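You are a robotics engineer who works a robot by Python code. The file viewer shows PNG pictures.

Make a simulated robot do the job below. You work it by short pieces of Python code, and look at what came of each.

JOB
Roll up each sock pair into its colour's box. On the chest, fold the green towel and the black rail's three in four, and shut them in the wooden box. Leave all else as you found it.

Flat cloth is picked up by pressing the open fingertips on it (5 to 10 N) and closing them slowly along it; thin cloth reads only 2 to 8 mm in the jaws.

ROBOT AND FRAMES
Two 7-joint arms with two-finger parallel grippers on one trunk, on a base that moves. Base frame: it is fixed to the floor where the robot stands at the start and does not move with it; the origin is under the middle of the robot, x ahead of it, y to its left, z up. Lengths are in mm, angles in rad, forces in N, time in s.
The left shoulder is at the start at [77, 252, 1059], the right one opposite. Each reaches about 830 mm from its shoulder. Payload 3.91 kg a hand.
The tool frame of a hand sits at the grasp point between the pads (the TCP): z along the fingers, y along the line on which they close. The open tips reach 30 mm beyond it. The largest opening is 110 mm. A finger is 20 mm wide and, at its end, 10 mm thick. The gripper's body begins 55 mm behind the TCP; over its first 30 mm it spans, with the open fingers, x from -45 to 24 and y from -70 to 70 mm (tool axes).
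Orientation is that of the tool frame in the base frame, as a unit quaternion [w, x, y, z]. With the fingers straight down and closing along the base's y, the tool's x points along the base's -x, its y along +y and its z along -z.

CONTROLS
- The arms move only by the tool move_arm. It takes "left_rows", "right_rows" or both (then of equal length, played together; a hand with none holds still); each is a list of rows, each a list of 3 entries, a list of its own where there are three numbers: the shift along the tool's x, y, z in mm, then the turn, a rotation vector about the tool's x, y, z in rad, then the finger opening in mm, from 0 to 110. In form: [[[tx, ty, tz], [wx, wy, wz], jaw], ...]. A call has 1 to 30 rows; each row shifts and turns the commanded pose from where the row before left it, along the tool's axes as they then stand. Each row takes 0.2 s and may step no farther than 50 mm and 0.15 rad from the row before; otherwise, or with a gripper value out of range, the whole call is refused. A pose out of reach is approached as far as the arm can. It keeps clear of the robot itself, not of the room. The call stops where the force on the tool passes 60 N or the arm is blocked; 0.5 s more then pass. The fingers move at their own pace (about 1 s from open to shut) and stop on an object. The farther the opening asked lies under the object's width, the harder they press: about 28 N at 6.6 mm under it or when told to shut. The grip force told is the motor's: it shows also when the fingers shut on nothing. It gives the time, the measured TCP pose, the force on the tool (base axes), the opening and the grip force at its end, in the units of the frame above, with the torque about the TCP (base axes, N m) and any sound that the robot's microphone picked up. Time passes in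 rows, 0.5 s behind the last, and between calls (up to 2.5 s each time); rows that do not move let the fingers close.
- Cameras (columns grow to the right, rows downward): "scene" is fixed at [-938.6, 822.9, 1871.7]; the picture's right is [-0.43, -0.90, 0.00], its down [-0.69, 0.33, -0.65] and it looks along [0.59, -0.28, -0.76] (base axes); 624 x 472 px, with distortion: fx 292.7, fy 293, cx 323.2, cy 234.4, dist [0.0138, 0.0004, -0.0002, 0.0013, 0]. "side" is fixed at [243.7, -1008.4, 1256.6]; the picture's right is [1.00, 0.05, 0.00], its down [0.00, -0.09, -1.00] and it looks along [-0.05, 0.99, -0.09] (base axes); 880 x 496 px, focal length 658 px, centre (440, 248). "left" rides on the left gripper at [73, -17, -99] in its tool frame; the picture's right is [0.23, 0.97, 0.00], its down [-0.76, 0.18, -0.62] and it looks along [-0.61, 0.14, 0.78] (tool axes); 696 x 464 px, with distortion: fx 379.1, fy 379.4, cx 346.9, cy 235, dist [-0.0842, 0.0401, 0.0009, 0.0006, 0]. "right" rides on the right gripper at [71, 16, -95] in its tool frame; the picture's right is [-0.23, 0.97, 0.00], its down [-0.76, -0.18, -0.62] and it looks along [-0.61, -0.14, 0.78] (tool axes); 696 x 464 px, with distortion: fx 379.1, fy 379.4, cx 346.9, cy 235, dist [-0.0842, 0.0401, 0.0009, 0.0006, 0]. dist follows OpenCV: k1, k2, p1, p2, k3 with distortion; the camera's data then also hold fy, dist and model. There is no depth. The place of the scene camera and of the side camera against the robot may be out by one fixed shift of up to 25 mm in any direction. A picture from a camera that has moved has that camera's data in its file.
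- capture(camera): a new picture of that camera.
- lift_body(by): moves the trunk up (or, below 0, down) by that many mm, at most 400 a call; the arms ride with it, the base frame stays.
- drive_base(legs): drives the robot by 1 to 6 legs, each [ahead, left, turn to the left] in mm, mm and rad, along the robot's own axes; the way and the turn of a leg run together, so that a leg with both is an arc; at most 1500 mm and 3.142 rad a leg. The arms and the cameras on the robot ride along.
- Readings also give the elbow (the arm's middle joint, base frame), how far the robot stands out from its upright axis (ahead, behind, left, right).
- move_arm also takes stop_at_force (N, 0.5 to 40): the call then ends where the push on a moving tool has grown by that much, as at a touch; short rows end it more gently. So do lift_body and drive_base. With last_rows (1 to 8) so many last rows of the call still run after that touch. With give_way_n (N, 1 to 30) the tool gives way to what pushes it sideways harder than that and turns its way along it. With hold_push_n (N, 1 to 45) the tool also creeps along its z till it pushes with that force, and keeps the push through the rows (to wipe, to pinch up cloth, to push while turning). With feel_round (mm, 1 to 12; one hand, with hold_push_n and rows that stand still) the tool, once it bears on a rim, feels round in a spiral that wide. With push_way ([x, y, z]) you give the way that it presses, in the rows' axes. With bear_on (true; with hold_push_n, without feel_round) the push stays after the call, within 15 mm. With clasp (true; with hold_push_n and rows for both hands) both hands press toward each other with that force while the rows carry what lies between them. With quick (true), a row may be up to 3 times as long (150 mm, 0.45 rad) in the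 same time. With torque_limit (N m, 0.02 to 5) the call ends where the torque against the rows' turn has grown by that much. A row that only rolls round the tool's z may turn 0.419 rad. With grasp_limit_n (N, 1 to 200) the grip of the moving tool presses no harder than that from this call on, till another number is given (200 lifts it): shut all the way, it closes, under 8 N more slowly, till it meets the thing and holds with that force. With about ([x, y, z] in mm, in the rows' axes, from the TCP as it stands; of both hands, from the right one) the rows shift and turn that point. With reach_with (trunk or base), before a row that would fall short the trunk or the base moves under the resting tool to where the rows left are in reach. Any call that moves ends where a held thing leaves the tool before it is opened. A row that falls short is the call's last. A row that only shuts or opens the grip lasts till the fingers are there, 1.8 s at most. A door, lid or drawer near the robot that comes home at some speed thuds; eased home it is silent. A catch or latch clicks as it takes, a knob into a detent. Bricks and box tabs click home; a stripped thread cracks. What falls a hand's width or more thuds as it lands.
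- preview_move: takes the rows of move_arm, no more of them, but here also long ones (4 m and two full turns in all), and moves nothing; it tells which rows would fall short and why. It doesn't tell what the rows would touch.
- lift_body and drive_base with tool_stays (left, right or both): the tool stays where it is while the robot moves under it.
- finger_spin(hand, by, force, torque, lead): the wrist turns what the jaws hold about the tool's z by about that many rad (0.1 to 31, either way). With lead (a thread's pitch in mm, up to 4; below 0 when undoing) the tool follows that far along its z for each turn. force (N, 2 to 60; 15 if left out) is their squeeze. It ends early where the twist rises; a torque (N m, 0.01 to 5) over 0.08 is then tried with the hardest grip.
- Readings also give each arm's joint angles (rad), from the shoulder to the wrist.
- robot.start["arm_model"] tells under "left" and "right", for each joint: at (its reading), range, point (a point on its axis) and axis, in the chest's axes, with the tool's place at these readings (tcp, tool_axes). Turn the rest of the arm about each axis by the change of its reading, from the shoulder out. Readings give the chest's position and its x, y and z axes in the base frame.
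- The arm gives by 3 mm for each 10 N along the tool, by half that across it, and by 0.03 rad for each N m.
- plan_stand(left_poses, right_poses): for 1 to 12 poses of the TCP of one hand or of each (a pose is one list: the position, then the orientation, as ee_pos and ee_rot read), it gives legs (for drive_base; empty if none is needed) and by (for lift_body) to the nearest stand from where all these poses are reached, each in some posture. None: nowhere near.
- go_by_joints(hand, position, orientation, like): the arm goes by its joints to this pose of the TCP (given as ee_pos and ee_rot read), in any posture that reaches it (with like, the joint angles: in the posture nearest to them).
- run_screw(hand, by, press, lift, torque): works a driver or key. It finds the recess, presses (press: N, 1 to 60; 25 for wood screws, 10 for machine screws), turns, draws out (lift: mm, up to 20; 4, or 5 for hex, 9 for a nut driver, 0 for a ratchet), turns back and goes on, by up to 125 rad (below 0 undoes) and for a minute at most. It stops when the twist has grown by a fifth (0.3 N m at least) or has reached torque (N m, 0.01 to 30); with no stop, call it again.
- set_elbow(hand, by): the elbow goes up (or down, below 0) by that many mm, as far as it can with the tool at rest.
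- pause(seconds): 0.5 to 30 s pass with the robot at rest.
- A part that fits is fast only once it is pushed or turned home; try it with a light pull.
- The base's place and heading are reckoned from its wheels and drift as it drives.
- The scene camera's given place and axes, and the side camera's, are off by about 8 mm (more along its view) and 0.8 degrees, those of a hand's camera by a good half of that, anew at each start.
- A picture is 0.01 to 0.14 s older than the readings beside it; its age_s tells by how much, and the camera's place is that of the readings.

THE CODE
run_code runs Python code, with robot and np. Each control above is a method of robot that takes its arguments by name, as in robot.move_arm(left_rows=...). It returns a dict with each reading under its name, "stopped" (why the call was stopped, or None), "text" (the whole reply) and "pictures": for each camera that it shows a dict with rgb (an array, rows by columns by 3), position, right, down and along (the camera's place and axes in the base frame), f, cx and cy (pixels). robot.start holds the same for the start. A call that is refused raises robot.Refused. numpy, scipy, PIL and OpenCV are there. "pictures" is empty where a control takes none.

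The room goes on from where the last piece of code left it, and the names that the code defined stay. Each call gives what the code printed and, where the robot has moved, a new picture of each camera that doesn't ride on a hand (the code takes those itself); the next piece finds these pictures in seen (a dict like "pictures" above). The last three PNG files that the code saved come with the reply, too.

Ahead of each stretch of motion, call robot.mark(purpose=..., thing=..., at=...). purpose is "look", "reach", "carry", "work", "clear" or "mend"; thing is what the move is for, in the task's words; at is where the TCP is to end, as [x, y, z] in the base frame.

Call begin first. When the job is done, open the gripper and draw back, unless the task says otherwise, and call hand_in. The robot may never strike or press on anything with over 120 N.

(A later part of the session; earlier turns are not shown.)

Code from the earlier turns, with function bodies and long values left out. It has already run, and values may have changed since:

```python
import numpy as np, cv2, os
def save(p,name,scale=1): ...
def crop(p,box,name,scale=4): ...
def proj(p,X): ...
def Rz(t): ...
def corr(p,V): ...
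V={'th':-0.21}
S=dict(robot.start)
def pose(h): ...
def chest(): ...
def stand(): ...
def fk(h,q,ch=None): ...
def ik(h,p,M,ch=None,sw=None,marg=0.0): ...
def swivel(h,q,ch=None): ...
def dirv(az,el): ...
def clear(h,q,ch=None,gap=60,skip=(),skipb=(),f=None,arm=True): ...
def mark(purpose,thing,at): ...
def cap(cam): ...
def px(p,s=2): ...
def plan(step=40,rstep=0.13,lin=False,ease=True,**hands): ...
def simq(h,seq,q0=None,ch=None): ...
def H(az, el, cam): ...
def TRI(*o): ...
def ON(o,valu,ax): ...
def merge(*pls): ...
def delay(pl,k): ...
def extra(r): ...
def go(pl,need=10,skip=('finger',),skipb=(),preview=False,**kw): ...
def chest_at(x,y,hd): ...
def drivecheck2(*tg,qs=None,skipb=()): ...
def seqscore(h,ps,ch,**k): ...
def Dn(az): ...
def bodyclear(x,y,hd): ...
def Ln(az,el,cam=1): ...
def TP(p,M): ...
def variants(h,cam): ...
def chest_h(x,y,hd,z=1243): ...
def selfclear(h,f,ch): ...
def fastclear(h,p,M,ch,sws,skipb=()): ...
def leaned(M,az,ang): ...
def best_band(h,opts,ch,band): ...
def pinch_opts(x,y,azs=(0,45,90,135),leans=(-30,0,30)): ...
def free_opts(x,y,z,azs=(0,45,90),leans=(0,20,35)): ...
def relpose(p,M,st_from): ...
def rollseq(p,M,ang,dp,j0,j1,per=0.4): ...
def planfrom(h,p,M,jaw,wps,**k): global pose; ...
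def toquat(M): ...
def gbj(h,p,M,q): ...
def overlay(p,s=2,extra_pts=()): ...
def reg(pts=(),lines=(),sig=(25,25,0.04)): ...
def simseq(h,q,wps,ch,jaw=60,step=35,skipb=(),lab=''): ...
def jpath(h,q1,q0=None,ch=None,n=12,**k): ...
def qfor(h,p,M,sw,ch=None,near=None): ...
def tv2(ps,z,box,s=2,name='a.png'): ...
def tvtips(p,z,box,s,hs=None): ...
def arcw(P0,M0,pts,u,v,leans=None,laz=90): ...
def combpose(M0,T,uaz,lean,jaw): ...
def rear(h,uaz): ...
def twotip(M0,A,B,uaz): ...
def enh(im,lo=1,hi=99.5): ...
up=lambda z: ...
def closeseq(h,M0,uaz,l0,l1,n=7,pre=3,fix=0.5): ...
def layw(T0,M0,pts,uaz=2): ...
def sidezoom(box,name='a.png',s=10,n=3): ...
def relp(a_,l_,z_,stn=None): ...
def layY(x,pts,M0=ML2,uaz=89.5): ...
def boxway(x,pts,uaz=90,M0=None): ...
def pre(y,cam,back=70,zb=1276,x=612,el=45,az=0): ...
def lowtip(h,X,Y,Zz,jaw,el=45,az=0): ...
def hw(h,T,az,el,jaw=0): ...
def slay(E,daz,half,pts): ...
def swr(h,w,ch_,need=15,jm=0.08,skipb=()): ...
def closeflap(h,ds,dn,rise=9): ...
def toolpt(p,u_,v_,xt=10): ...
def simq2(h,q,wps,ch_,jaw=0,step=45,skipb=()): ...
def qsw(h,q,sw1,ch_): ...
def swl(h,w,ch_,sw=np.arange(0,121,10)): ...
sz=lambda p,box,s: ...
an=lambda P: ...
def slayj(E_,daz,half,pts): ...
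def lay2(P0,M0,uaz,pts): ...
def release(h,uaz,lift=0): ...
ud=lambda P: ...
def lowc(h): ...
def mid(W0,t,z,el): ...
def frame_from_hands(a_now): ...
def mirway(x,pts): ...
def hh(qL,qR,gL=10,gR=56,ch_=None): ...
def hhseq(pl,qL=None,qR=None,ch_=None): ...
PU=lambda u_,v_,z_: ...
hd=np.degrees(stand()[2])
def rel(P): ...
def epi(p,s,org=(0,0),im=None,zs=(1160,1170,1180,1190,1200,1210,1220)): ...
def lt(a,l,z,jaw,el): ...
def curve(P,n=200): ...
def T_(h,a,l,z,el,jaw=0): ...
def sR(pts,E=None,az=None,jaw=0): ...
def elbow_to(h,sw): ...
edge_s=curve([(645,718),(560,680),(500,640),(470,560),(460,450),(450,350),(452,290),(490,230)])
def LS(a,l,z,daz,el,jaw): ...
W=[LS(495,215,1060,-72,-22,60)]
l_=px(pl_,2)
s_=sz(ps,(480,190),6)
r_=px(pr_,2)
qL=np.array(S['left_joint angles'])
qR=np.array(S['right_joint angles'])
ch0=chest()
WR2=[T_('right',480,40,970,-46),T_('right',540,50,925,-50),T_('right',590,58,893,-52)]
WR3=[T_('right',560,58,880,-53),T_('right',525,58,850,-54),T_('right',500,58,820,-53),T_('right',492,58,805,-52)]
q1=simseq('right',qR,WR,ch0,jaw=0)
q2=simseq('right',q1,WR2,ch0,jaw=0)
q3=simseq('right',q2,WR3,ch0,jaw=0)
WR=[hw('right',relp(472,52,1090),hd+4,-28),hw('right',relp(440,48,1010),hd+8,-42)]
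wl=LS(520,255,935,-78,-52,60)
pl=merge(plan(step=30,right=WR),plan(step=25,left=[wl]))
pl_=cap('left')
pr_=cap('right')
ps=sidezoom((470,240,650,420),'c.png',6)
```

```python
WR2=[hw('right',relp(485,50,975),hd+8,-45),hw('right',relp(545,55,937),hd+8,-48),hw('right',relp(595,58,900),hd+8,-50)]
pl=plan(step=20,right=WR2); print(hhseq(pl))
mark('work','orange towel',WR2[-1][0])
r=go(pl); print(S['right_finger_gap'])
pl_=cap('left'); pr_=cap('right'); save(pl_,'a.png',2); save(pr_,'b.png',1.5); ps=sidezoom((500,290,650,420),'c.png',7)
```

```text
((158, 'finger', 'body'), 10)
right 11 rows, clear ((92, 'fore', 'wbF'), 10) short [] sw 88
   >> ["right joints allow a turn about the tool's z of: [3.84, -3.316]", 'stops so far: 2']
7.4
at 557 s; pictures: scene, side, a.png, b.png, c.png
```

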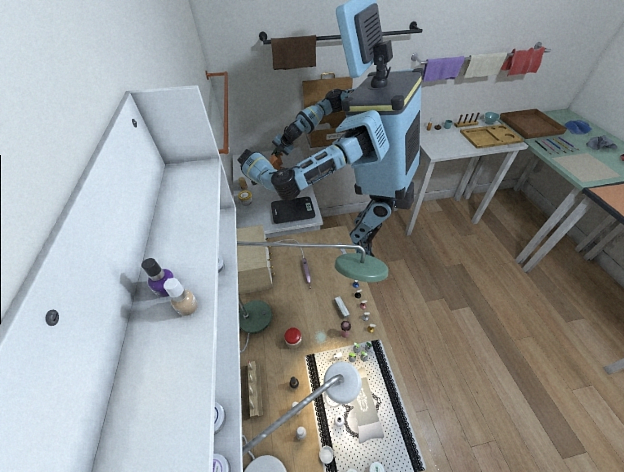

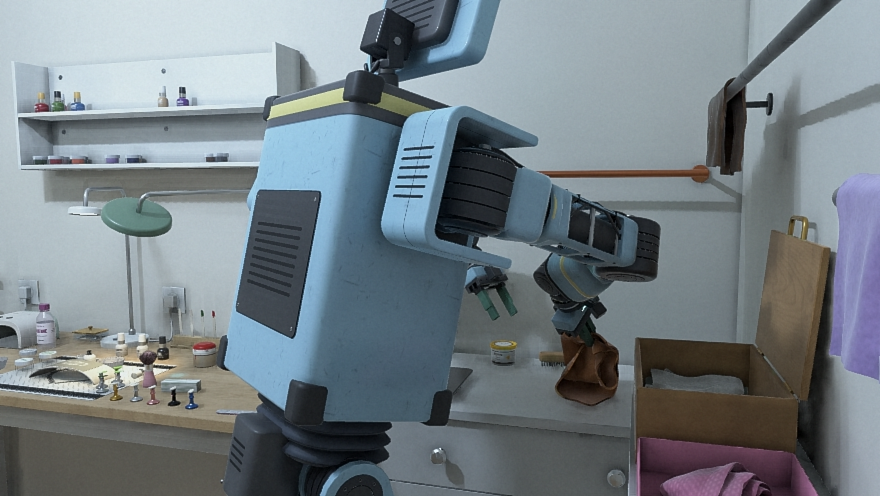

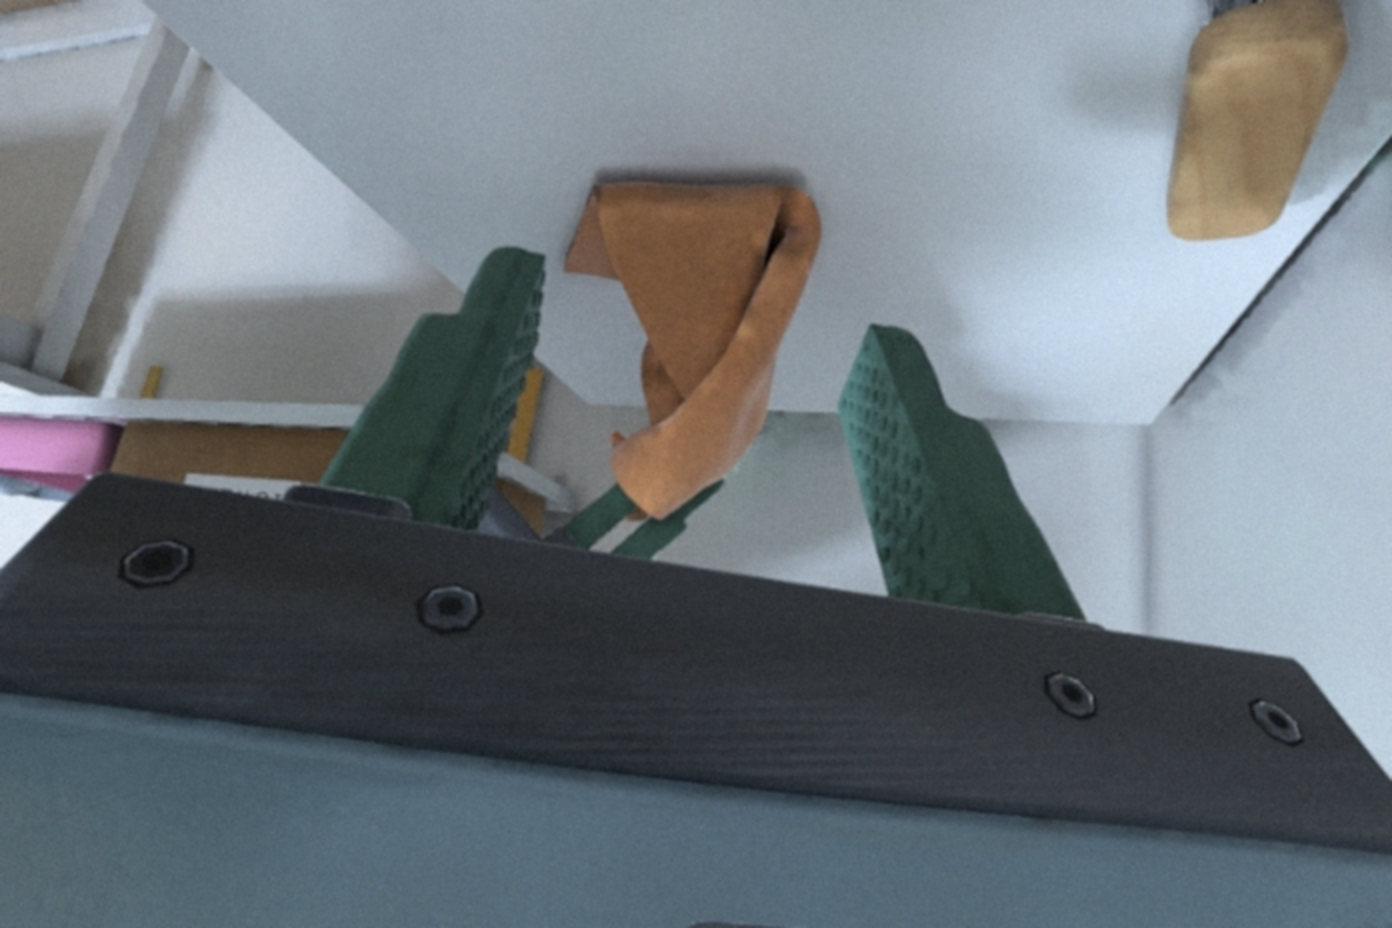

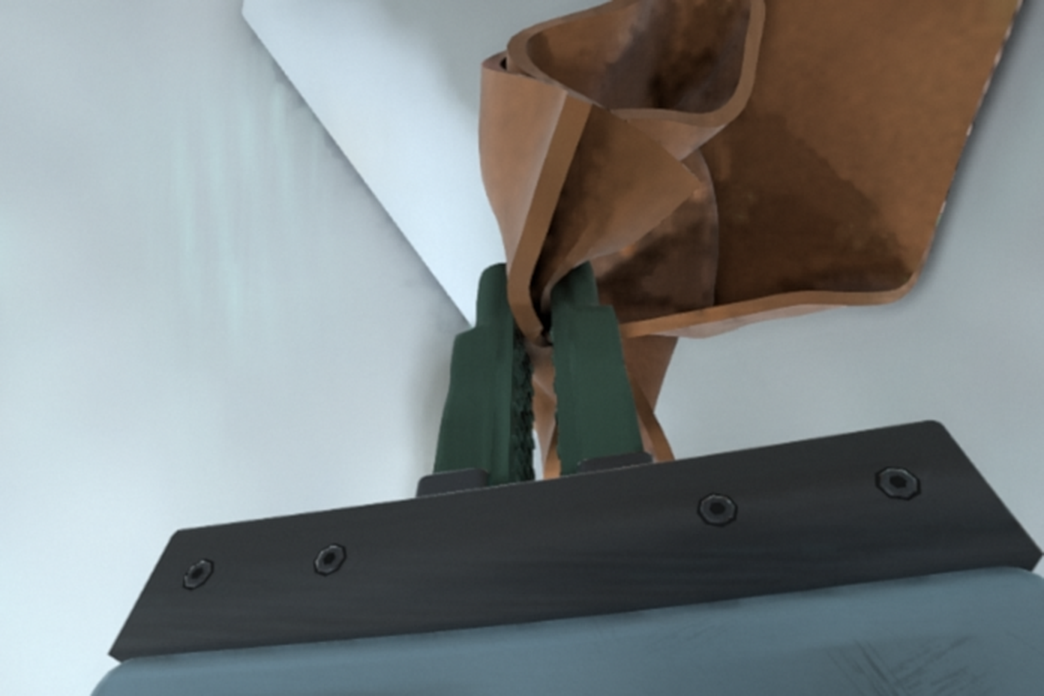

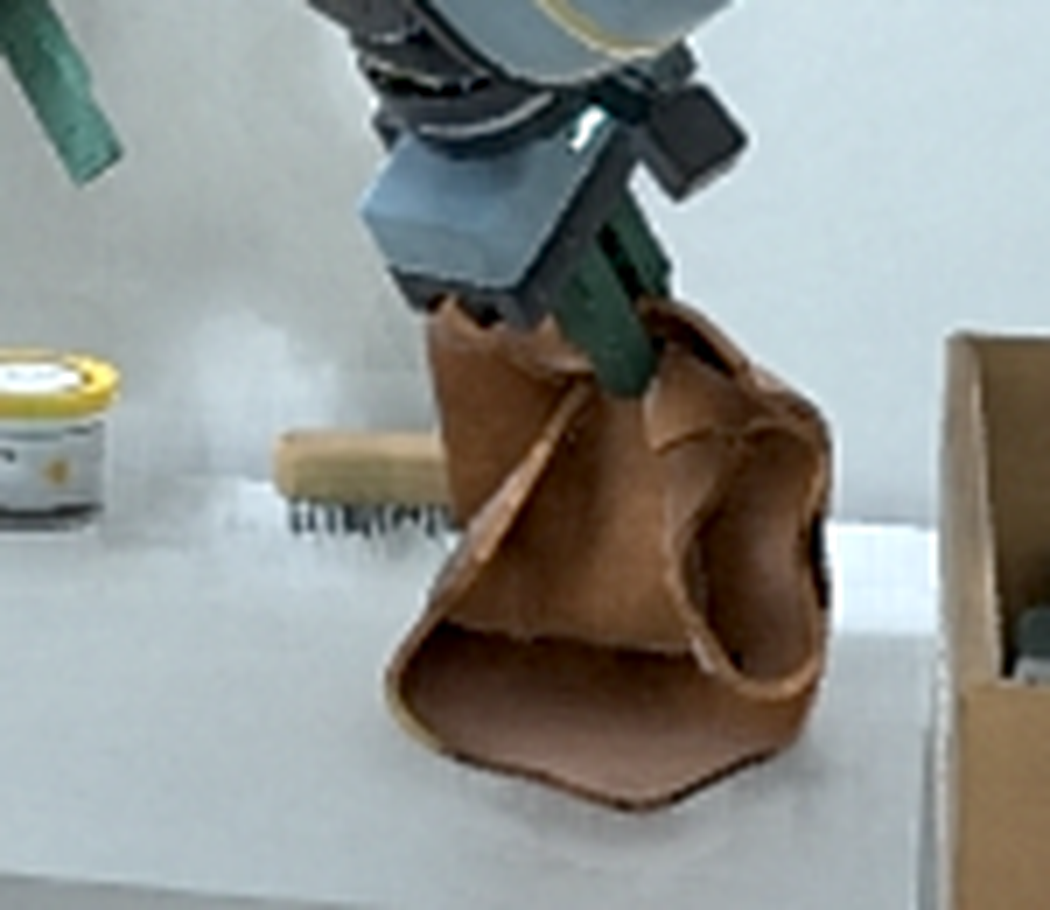

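```python
l_=px(pl_,2); s_=sz(ps,(500,290),7); r_=px(pr_,1.5)
for nm,o in dict(D=(l_(566,270),s_(635,808)),bend=(l_(597,187),s_(395,700)),bend2=(l_(597,187),r_(905,290)),tubebot=(r_(762,10),s_(770,697)),foldc=(l_(655,518),s_(445,300)),B=(r_(700,183),s_(660,452))).items():
    P,e=TRI(*o); print(nm,np.round(rel(P)),np.round(e,1))
for nm,u in dict(D=(566,270),bend=(597,187),apex=(800,188),sp=(620,280)).items(): print(nm,[np.round(rel(ON(l_(*u),z,2))).tolist() for z in (786,800)])
print('R edge',[np.round(rel(ON(r_(*u),787,2))).tolist() for u in [(1018,3),(975,110),(925,250)]])
print('Rtip',rel(pose('right')[0]+30*pose('right')[1][:,2]))
```

```text
D [526.  -5. 791.] [5.2 5.2]
bend [520.  90. 799.] [3.2 3.2]
bend2 [519.  92. 804.] [1.9 1.9]
tubebot [582.   5. 808.] [7. 7.]
foldc [559. 106. 930.] [14.1 14.1]
B [558.  22. 885.] [1.4 1.4]
D [[531.0, -23.0, 786.0], [527.0, 4.0, 800.0]]
bend [[525.0, 66.0, 786.0], [522.0, 87.0, 800.0]]
apex [[606.0, 117.0, 786.0], [597.0, 134.0, 800.0]]
sp [[562.0, -16.0, 786.0], [556.0, 10.0, 800.0]]
R edge [[520.0, 11.0, 787.0], [519.0, 38.0, 787.0], [517.0, 86.0, 787.0]]
Rtip [595.   57.9 899. ]
at 557 s; pictures: none, as the robot has not moved
```

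```python
WR3=[hw('right',relp(585,58,875),hd+6,-52),hw('right',relp(560,58,845),hd+3,-53),hw('right',relp(537,58,822),hd+1,-53)]
pl=plan(step=14,right=WR3); print(hhseq(pl))
mark('work','orange towel',WR3[-1][0])
r=go(pl); print(S['right_finger_gap'])
pl_=cap('left'); pr_=cap('right'); crop(pl_,(220,50,480,270),'a.png',5); save(pr_,'b.png',1.5); ps=sidezoom((520,330,640,420),'c.png',9)
```

```text
((146, 'finger', 'body'), 6)
right 8 rows, clear ((67, 'upper', 'wbF'), 7) short [] sw 85
   >> ["right joints allow a turn about the tool's z of: [3.491, -3.142]", 'stops so far: 2']
7.4
at 560 s; pictures: scene, side, a.png, b.png, c.png
```

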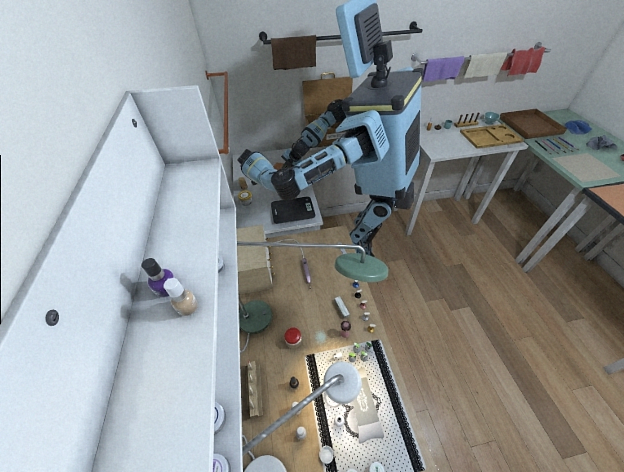

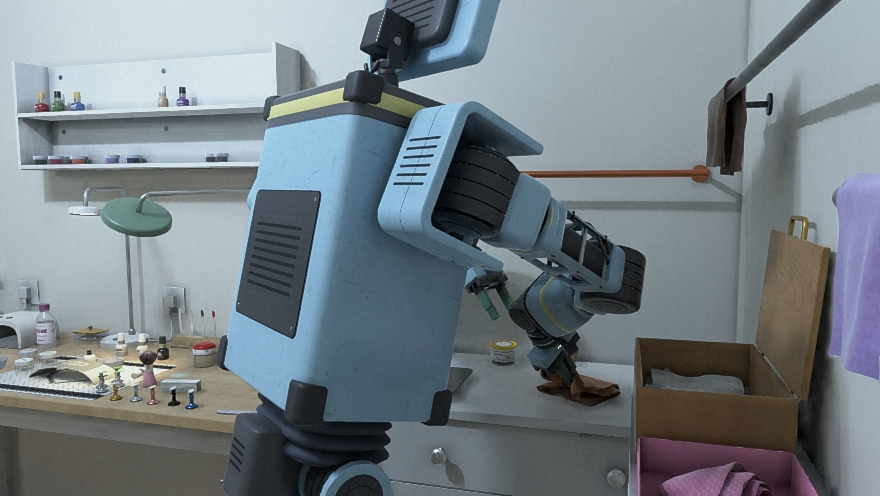

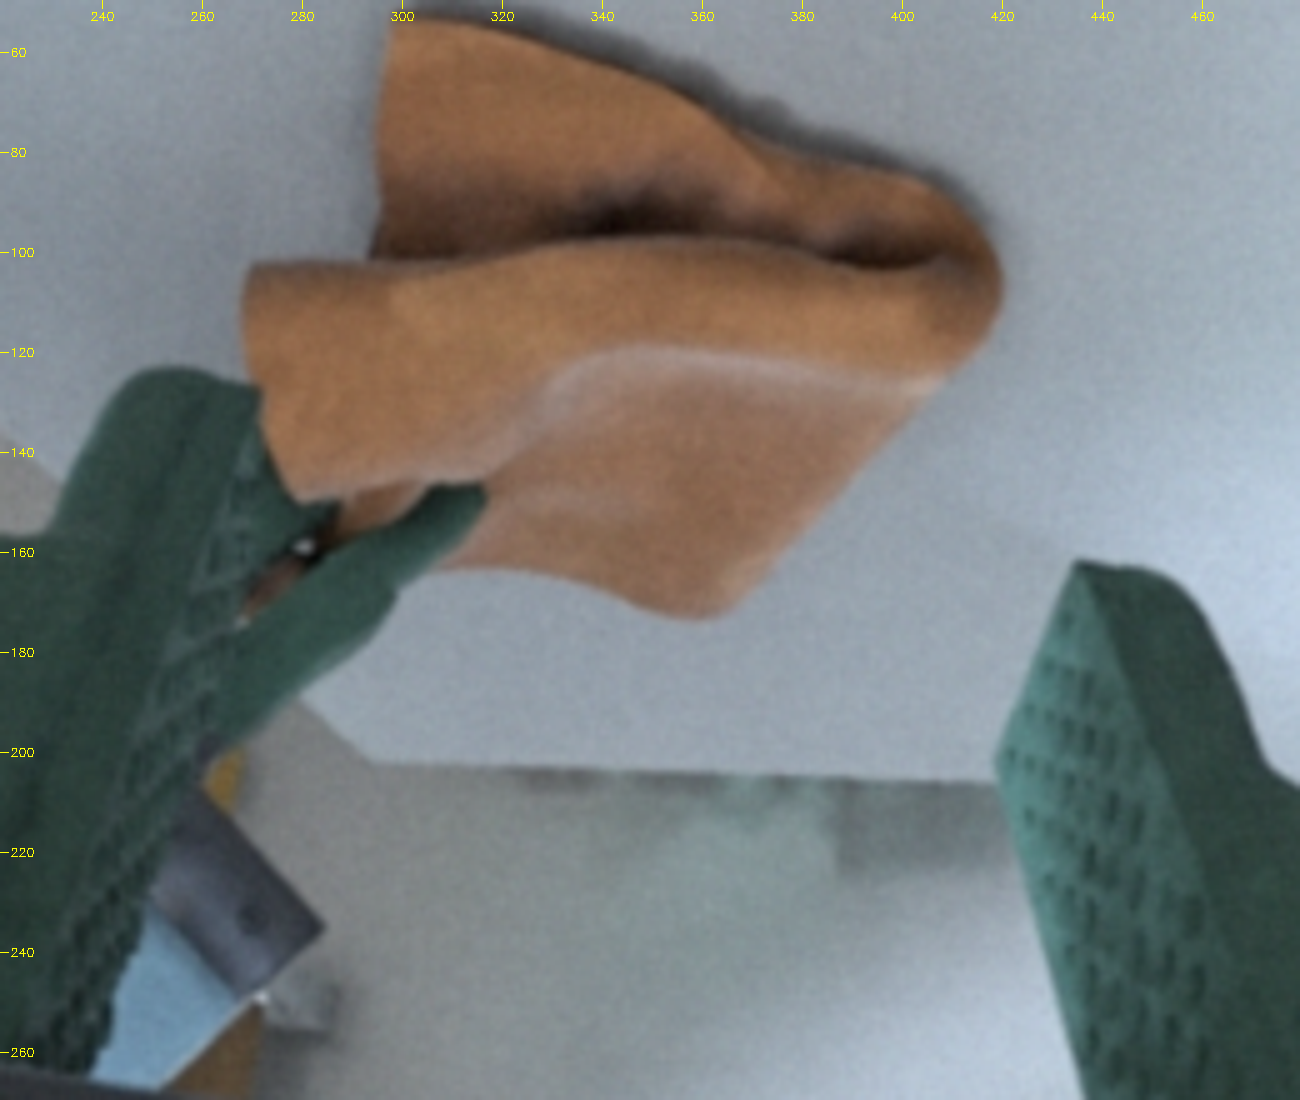

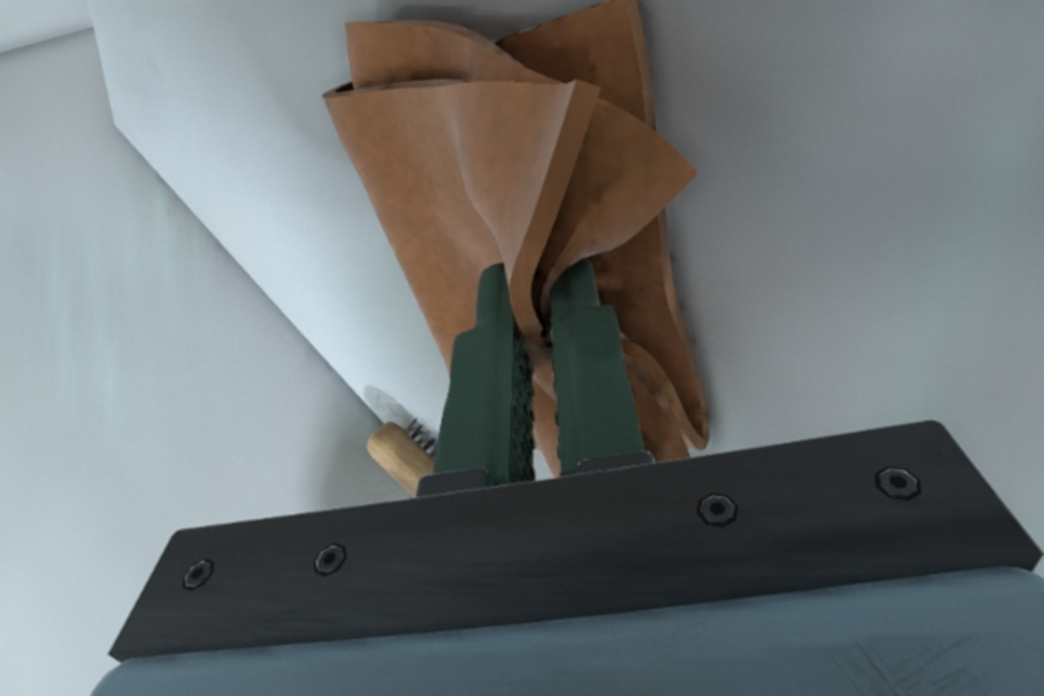

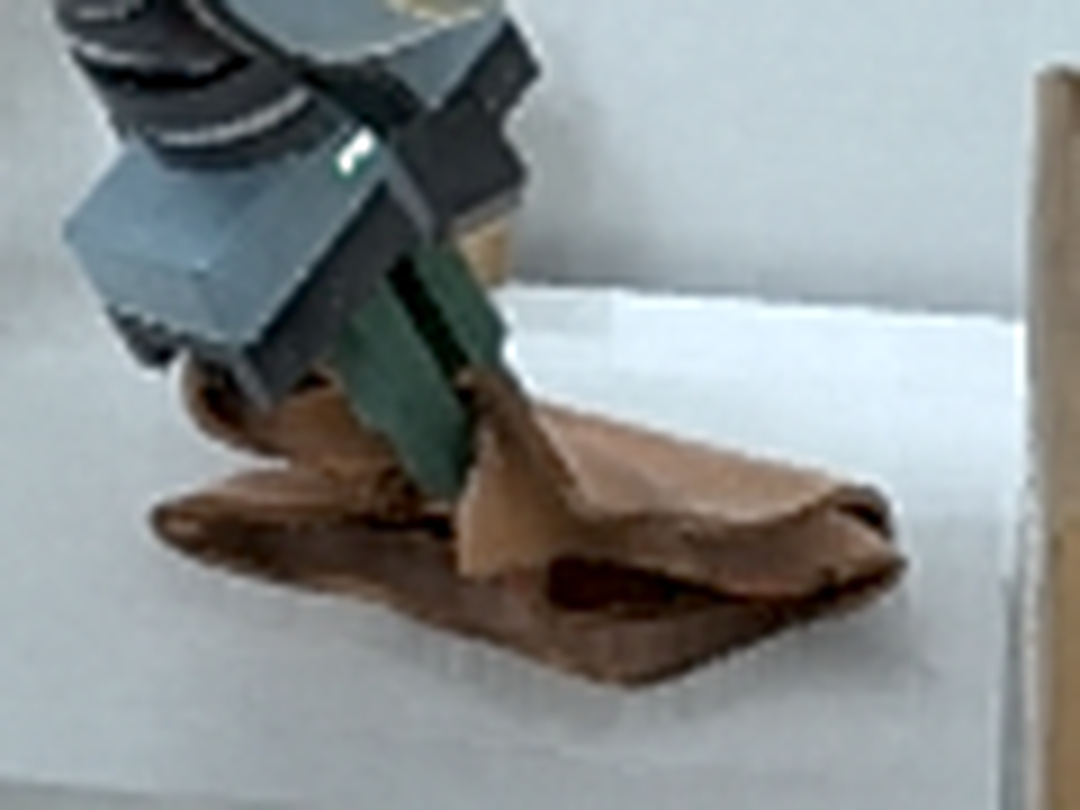

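```python
l_=sz(pl_,(220,50),5); s_=sz(ps,(520,330),9); r_=px(pr_,1.5)
for nm,o in dict(D=(r_(636,-5),s_(630,684)),botleft=(r_(703,448),s_(152,520)),botleft2=(r_(703,448),l_(392,20)),B=(r_(695,173),s_(462,575)),A=(r_(598,88),s_(575,520)),topleft=(l_(250,270),s_(195,420)),sp_in=(r_(347,23),s_(905,565)),sp_out=(r_(324,96),s_(885,500))).items():
    P,e=TRI(*o); print(nm,np.round(rel(P)),np.round(e,1))
print('R edge',[np.round(rel(ON(r_(*u),787,2))).tolist() for u in [(637,2),(655,120),(668,250),(708,420)]])
print('R spine',[np.round(rel(ON(r_(*u),795,2))).tolist() for u in [(347,23),(324,96),(390,235),(445,360)]])
print('L spine',[np.round(rel(ON(l_(*u),797,2))).tolist() for u in [(1000,280),(880,450),(740,605)]])
print('Rtip',rel(pose('right')[0]+30*pose('right')[1][:,2]))
def relview(p,z,box=(470,-60,680,170),s=4):
    c=corr(p,V); xs=np.arange(box[2],box[0],-1/s); ys=np.arange(box[3],box[1],-1/s); Yl,Xa=np.meshgrid(ys,xs); x_,y_,t_=stand()
    P=(Rz(t_)@np.c_[Xa.ravel(),Yl.ravel(),np.full(Xa.size,z)].T).T+[x_,y_,0]; U=proj(c,P)
    im=cv2.remap(p['rgb'],U[:,0].reshape(Xa.shape).astype('f4'),U[:,1].reshape(Xa.shape).astype('f4'),cv2.INTER_CUBIC); ov=im.copy()
    for a in range(int(np.ceil(box[0]/25))*25,box[2],25):
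        i=int((box[2]-a)*s); cv2.line(ov,(0,i),(im.shape[1],i),(255,255,0),1)
        for m in (im,ov): cv2.putText(m,str(a),(2,i-2),cv2.FONT_HERSHEY_SIMPLEX,0.45,(255,255,0),1)
    for l in range(int(np.ceil(box[1]/25))*25,box[3],25):
        i=int((box[3]-l)*s); cv2.line(ov,(i,0),(i,im.shape[0]),(255,255,0),1)
        for m in (im,ov): cv2.putText(m,str(l),(i+2,12),cv2.FONT_HERSHEY_SIMPLEX,0.45,(255,255,0),1)
    return cv2.addWeighted(im,0.7,ov,0.3,0)
save(np.hstack([relview(pl_,792,s=3),relview(pr_,792,s=3)]),'a.png')
```

```text
D [519.  -4. 786.] [0.1 0.1]
botleft [504. 139. 792.] [0.8 0.8]
botleft2 [505. 135. 797.] [3.2 3.2]
B [497.  27. 809.] [0. 0.]
A [507.   3. 826.] [0.6 0.6]
topleft [495. 110. 829.] [4.1 4.1]
sp_in [611.  -9. 799.] [0.3 0.3]
sp_out [627.  10. 807.] [0.1 0.1]
R edge [[519.0, -3.0, 787.0], [517.0, 24.0, 787.0], [516.0, 63.0, 787.0], [505.0, 131.0, 787.0]]
R spine [[617.0, -9.0, 795.0], [647.0, 14.0, 795.0], [640.0, 72.0, 795.0], [637.0, 143.0, 795.0]]
L spine [[622.0, 126.0, 797.0], [635.0, 61.0, 797.0], [645.0, -28.0, 797.0]]
Rtip [536.6  58.2 822.2]
at 560 s; pictures: a.png
```

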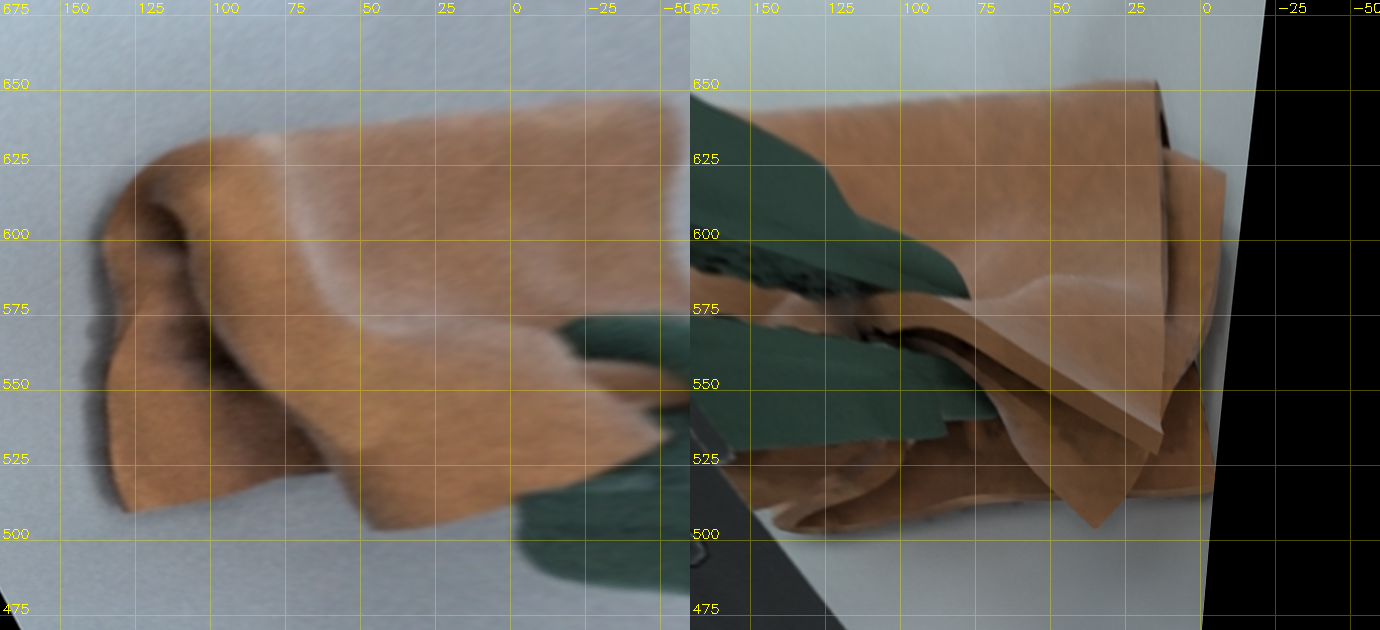

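```python
a0,l0_=533,60
WR=[hw('right',relp(534,59,812),hd,-52),hw('right',relp(a0,l0_,804),hd,-52)]
r=go(plan(step=10,right=WR))
seq=[hw('right',relp(a0+da,l0_,803+dz),hd,el,j) for da,dz,el,j in [(0,4,-52,12),(-3,8,-52,22),(-13,12,-52,28),(-28,19,-52,30),(-46,31,-52,34),(-58,51,-54,42),(-62,73,-56,50)]]
mark('clear','orange towel',seq[-1][0])
r=go({'right':seq})
pl_=cap('left'); pr_=cap('right'); crop(pl_,(220,30,480,250),'a.png',5); save(pr_,'b.png',2); ps=sidezoom((520,330,640,420),'c.png',9)
```

```text
right 2 rows, clear ((53, 'body', 'chest'), 1) short [] sw 84
   >> ["right joints allow a turn about the tool's z of: [3.491, -2.967]", 'stops so far: 2']
right 7 rows, clear ((56, 'body', 'chest'), 0) short [] sw 82
   >> ["right joints allow a turn about the tool's z of: [3.491, -3.491]", 'stops so far: 2']
at 562 s; pictures: scene, side, a.png, b.png, c.png
```

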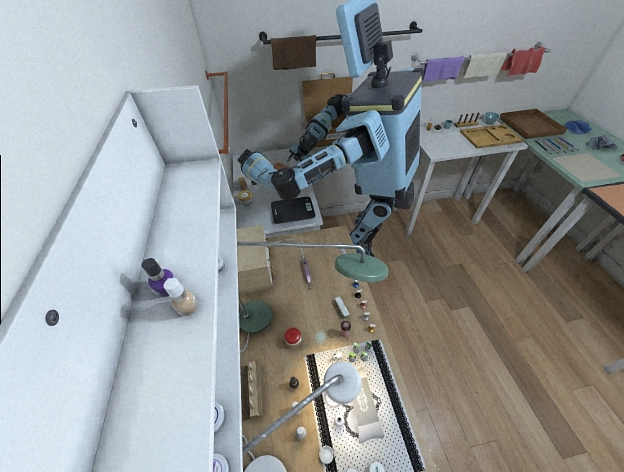

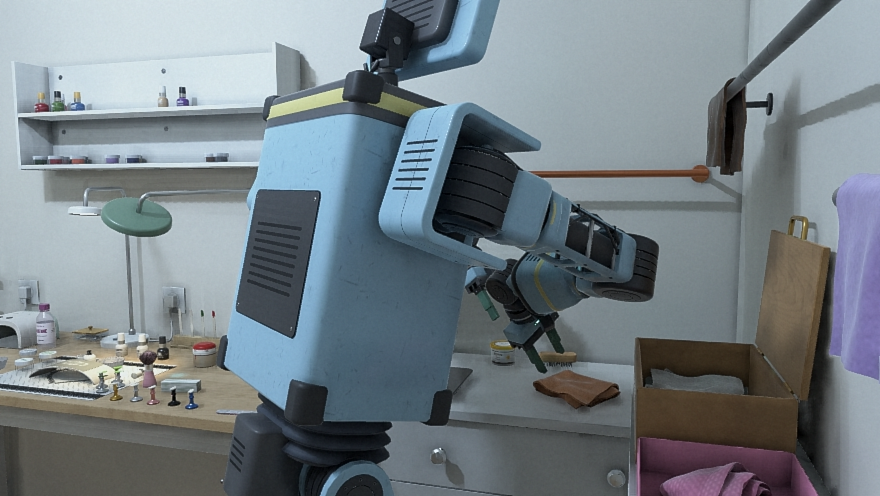

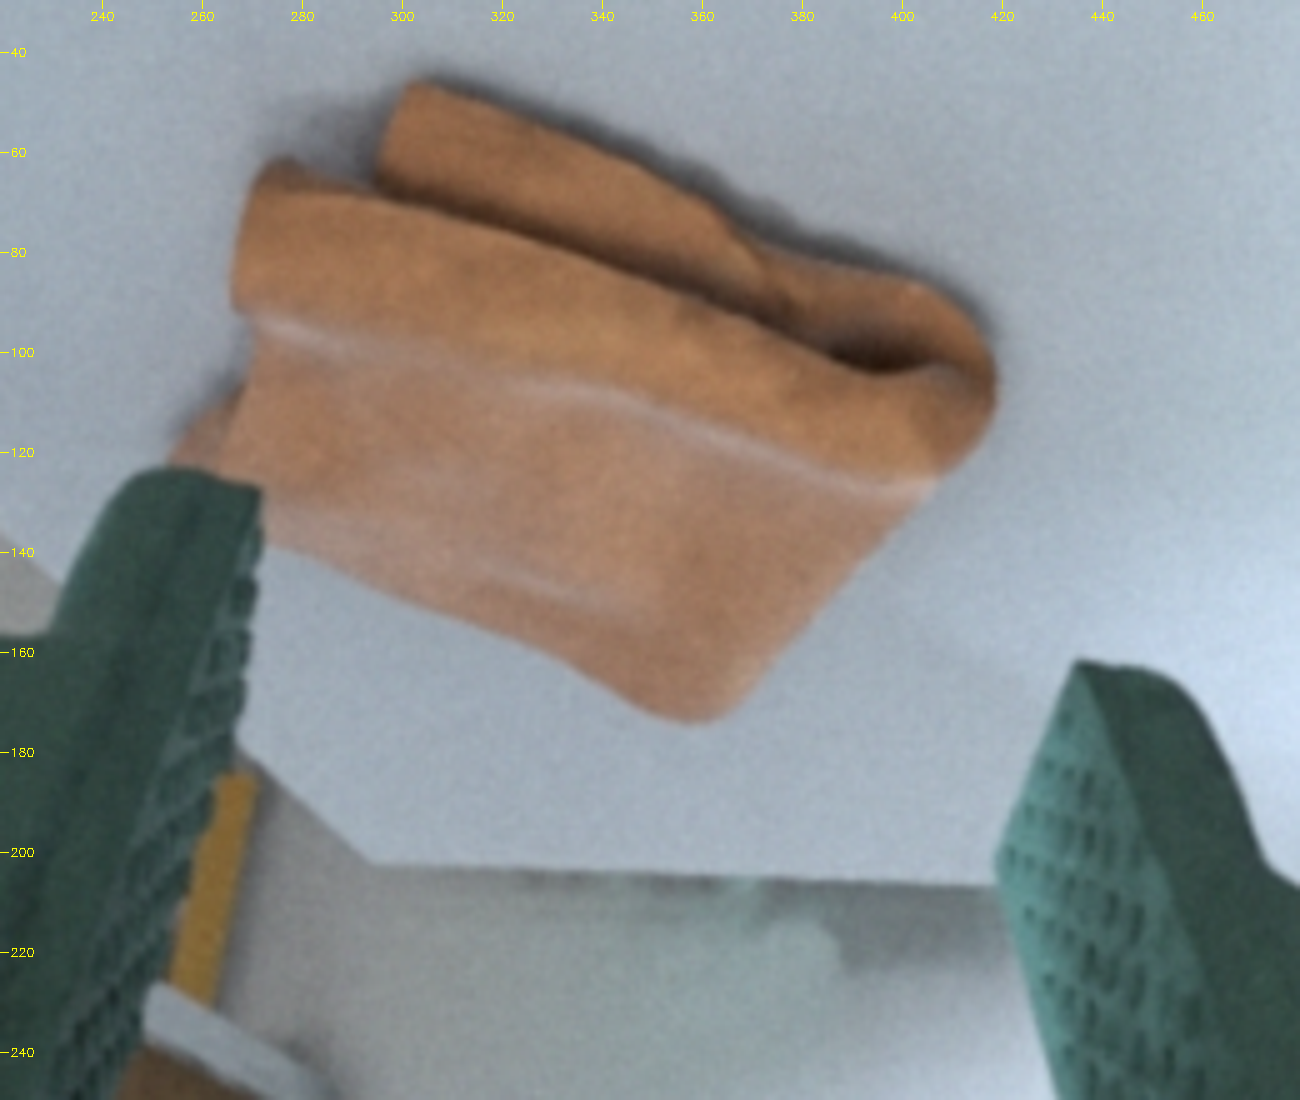

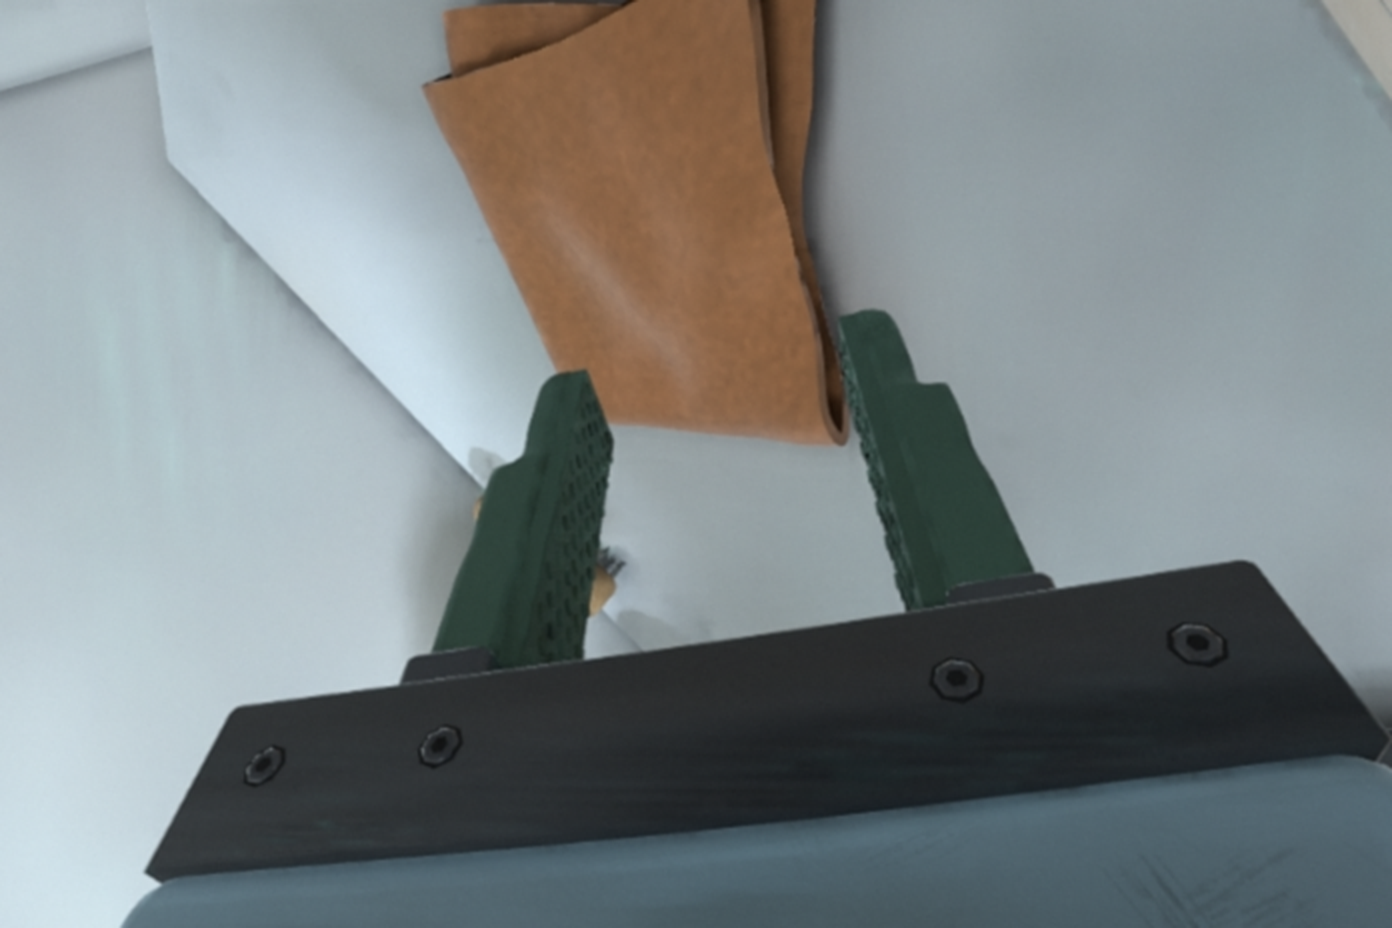

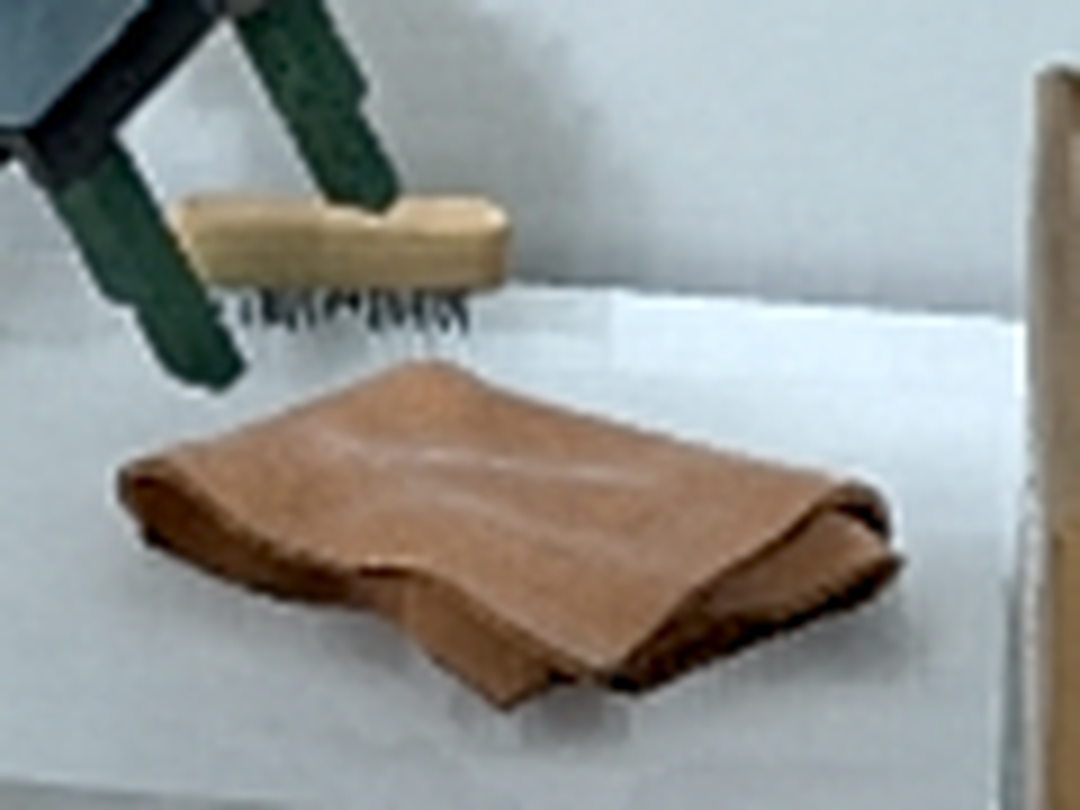

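```python
l_=sz(pl_,(220,30),5); s_=sz(ps,(520,330),9); r_=px(pr_,2)
for nm,o in dict(topleft=(r_(842,440),s_(120,480)),sp_in=(r_(445,12),s_(903,565)),sp_out=(r_(423,85),s_(885,500))).items():
    P,e=TRI(*o); print(nm,np.round(rel(P)),np.round(e,1))
for nm,u,z in (('B',(505,712),784),('A',(595,672),792),('D',(630,690),784)): print(nm,np.round(rel(ON(s_(*u),z-4,2))))
print('R spine',[np.round(rel(ON(r_(*u),z,2))).tolist() for z in(800,) for u in [(423,85),(490,230),(555,365)]])
print('R edges',[np.round(rel(ON(r_(*u),z,2))).tolist() for u,z in [((815,2),786),((805,180),786),((835,320),786),((750,2),796),((775,180),796),((825,400),805)]])
save(np.hstack([relview(pl_,795,box=(460,-60,680,170),s=3),relview(pr_,795,box=(460,-60,680,170),s=3)]),'a.png')
```

```text
topleft [487. 131. 807.] [0.5 0.5]
sp_in [611. -10. 799.] [0.9 0.9]
sp_out [626.   9. 808.] [0.7 0.7]
B [496.  12. 780.]
A [516.   3. 788.]
D [531.   5. 780.]
R spine [[638.0, 10.0, 800.0], [634.0, 66.0, 800.0], [628.0, 128.0, 800.0]]
R edges [[488.0, 7.0, 786.0], [499.0, 53.0, 786.0], [496.0, 99.0, 786.0], [500.0, 3.0, 796.0], [503.0, 49.0, 796.0], [492.0, 117.0, 805.0]]
at 562 s; pictures: a.png
```

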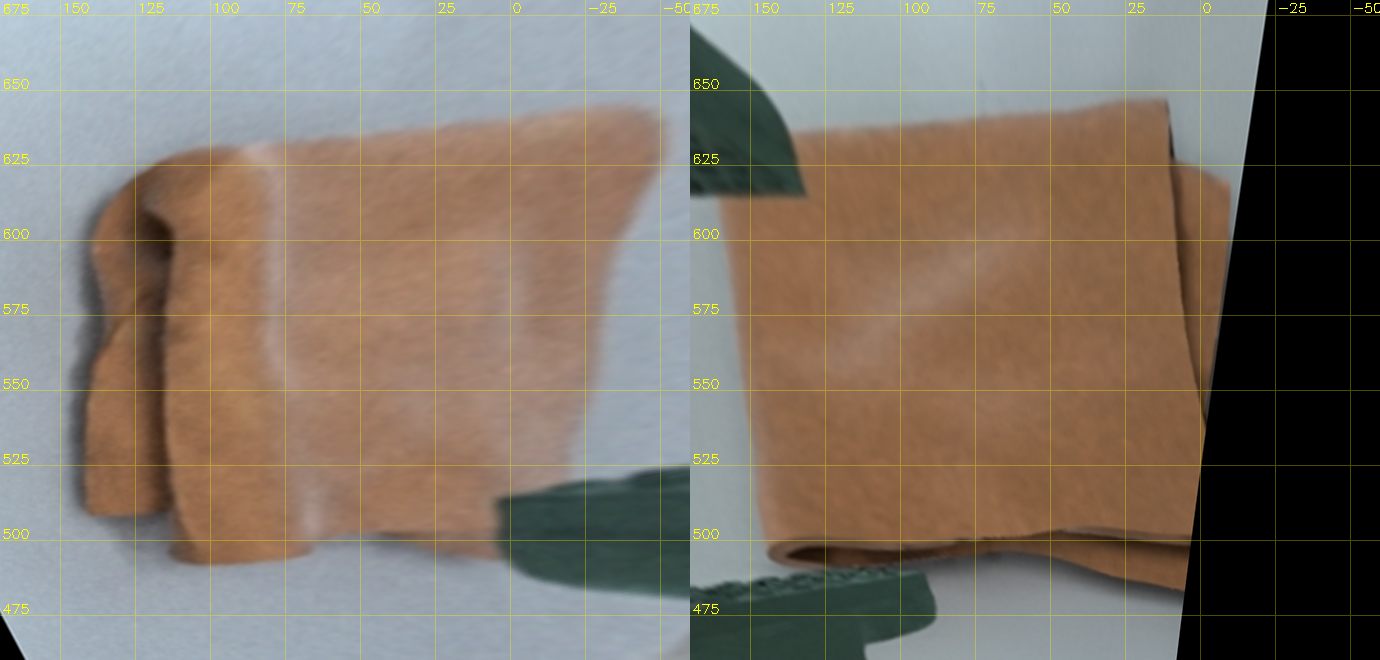

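```python
AZ=hd+2; UAZ=AZ-180; M0=Dn(AZ+90); uu=dirv(UAZ,0)
Sp=relp(622,66,0)
A_=Sp-uu*13+[0,0,784.5]; B_=Sp+uu*48+[0,0,797]
pg,Mg,jg=twotip(M0,A_,B_,UAZ); print(pg,jg)
WR=[(relp(455,10,975),H(hd+3,-55,1),56),(relp(430,-70,1065),H(hd+10,-50,1),56)]
plR=plan(step=32,right=WR); plL=plan(step=28,left=[(pg+[0,0,55],Mg,jg)])
pl=merge(plR,delay(plL,2)); print(hhseq(pl))
mark('reach','orange towel',pg)
r=go(pl)
pl_=cap('left'); pr_=cap('right'); save(pl_,'a.png',2); ps=sidezoom((520,330,640,420),'c.png',9)
```

```text
[401.4 567.9 820.1] 52.267567802187344
((78, 'fore', 'body'), 11)
right 12 rows, clear ((30, 'upper', 'lid'), 7) short [] sw 87
left 12 rows, clear ((102, 'wrist', 'wallY'), 0) short [10, 11] sw -93
Traceback (most recent call last):
  File "code280", line 9, in <module>
    r=go(pl)
  File "code47", line 8, in go
    if cl[0][0]<need or bad: raise RuntimeError('plan not safe')
                             ^^^^^^^^^^^^^^^^^^^^^^^^^^^^^^^^^^^
RuntimeError: plan not safe
at 562 s; pictures: none, as the robot has not moved
```

```python
qL=np.array(S['left_joint angles']); qR=np.array(S['right_joint angles']); ch0=chest()
print(fk('left',qL,ch0)['S'],fk('left',qL,ch0)['W'])
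for st in [(76,47,51.9),(90,60,45),(95,55,38),(100,50,30),(105,45,22)]:
    c_=chest_at(*st); print(st,swl('left',(pg,Mg,jg),c_),[round(q_[3],2) for t,q_ in ik('left',pg,Mg,c_,sw=np.array([80]),marg=0.02)][:1])
```

```text
[-106.2  217.4 1238.9] [  74.2  673.2 1107.5]
(76, 47, 51.9)   .   .   .   .   .   .   .   .   .   .   .   .   .  []
(90, 60, 45)   .   .   .   .   .   .   .   .   .   .   .   .   .  []
(95, 55, 38)  82  82  82  82  82  82  82  82  82  82  82  82  82  [np.float64(0.74)]
(100, 50, 30)  82  82  82  82  82  82  82  82  82  82  82  82  82  [np.float64(1.04)]
(105, 45, 22)   .   .  82  82  82  82  82  82  82  82  82  82  82  [np.float64(1.25)]
at 562 s; pictures: none, as the robot has not moved
```

```python
plR=plan(step=32,right=WR); qR1=simq('right',plR['right'])[-1][0]; pR,MR=WR[-1][0],WR[-1][1]
C2=(102,46,25); B3=(120,10,2)
for sw in (87,75,64,55):
    c=[q_ for t,q_ in ik('right',pR,MR,ch0,sw=np.array([sw]),marg=0.02)]; q_=min(c,key=lambda x:np.abs(x-qR1).sum())
    print(sw,end=' '); drivecheck2(C2,qs={'right':q_}); print('   ',end=' '); drivecheck2(C2,B3,qs={'right':q_})
c_=chest_at(*C2); q1=simseq('left',qL,[(pg+[0,0,55],Mg,jg)],c_,jaw=60); q2=simseq('left',q1,[(pg,Mg,jg)],c_,jaw=52); print(fk('left',qL,c_)['p'])
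```

```text
87 {'left': ((100, 'fore', 'orail'), 0, 3), 'right': ((27, 'upper', 'lid'), 0, 1)}
    {'left': ((-9, 'finger', 'wbL'), 1, 13), 'right': ((27, 'upper', 'lid'), 0, 1)}
75 {'left': ((100, 'fore', 'orail'), 0, 3), 'right': ((37, 'upper', 'lid'), 0, 1)}
    {'left': ((-9, 'finger', 'wbL'), 1, 13), 'right': ((37, 'upper', 'lid'), 0, 1)}
64 {'left': ((100, 'fore', 'orail'), 0, 3), 'right': ((49, 'finger', 'wbF'), 0, 10)}
    {'left': ((-9, 'finger', 'wbL'), 1, 13), 'right': ((49, 'finger', 'wbF'), 0, 10)}
55 {'left': ((100, 'fore', 'orail'), 0, 3), 'right': ((30, 'upper', 'wbR'), 0, 1)}
    {'left': ((-9, 'finger', 'wbL'), 1, 13), 'right': ((30, 'upper', 'wbR'), 0, 1)}
     left 7 clear ((99, 'upper', 'orail'), 1) self 135 short [] jm 0.61 minq4 1.3 sw [85, 89, 93] [1.4, 0.8, -1.5, 1.3, 1.6, -1.4, -0.6]
     left 2 clear ((82, 'body', 'chest'), 1) self 128 short [] jm 0.65 minq4 1.17 sw [94, 94, 94] [1.3, 0.8, -1.5, 1.2, 1.5, -1.3, -0.7]
[454.1 512.1 957.8]
at 562 s; pictures: none, as the robot has not moved
```

```python
for w in [(relp(430,-70,1065),H(hd+10,-50,1)),(relp(430,-30,1065),H(hd+10,-50,1)),(relp(470,-30,1065),H(hd+10,-50,1)),(relp(450,-20,1065),H(hd+20,-55,1)),(relp(450,-40,1065),H(hd,-65,1)),(relp(470,0,1065),H(hd+15,-60,1))]:
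    plR=plan(step=32,right=[(relp(462,35,965),H(hd+3,-56,1),56),w+(56,)]); qs=simq('right',plR['right']); q_=qs[-1][0]
    print(np.round(rel(w[0])),round(swivel('right',q_)),min(clear('right',x[0],gap=56,skip=('finger',)) for x in qs),'hh',hh(q2,q_,52,56,ch_=c_),end=' '); drivecheck2(C2,qs={'right':q_})
```

```text
[ 430.  -70. 1065.] 87 (30, 'upper', 'lid') hh (322, 'upper', 'wrist') {'left': ((100, 'fore', 'orail'), 0, 3), 'right': ((27, 'upper', 'lid'), 0, 1)}
[ 430.  -30. 1065.] 86 (52, 'upper', 'lid') hh (292, 'upper', 'wrist') {'left': ((100, 'fore', 'orail'), 0, 3), 'right': ((43, 'upper', 'lid'), 0, 4)}
[ 470.  -30. 1065.] 87 (52, 'upper', 'lid') hh (321, 'upper', 'wrist') {'left': ((100, 'fore', 'orail'), 0, 3), 'right': ((42, 'upper', 'lid'), 0, 4)}
[ 450.  -20. 1065.] 86 (48, 'upper', 'lid') hh (314, 'wrist', 'finger') {'left': ((100, 'fore', 'orail'), 0, 3), 'right': ((40, 'upper', 'lid'), 0, 3)}
[ 450.  -40. 1065.] 82 (60, 'upper', 'lid') hh (327, 'upper', 'wrist') {'left': ((100, 'fore', 'orail'), 0, 3), 'right': ((48, 'upper', 'lid'), 0, 5)}
[ 470.   -0. 1065.] 85 (69, 'upper', 'lid') hh (295, 'wrist', 'finger') {'left': ((100, 'fore', 'orail'), 0, 3), 'right': ((51, 'finger', 'wbF'), 0, 11)}
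at 562 s; pictures: none, as the robot has not moved
```

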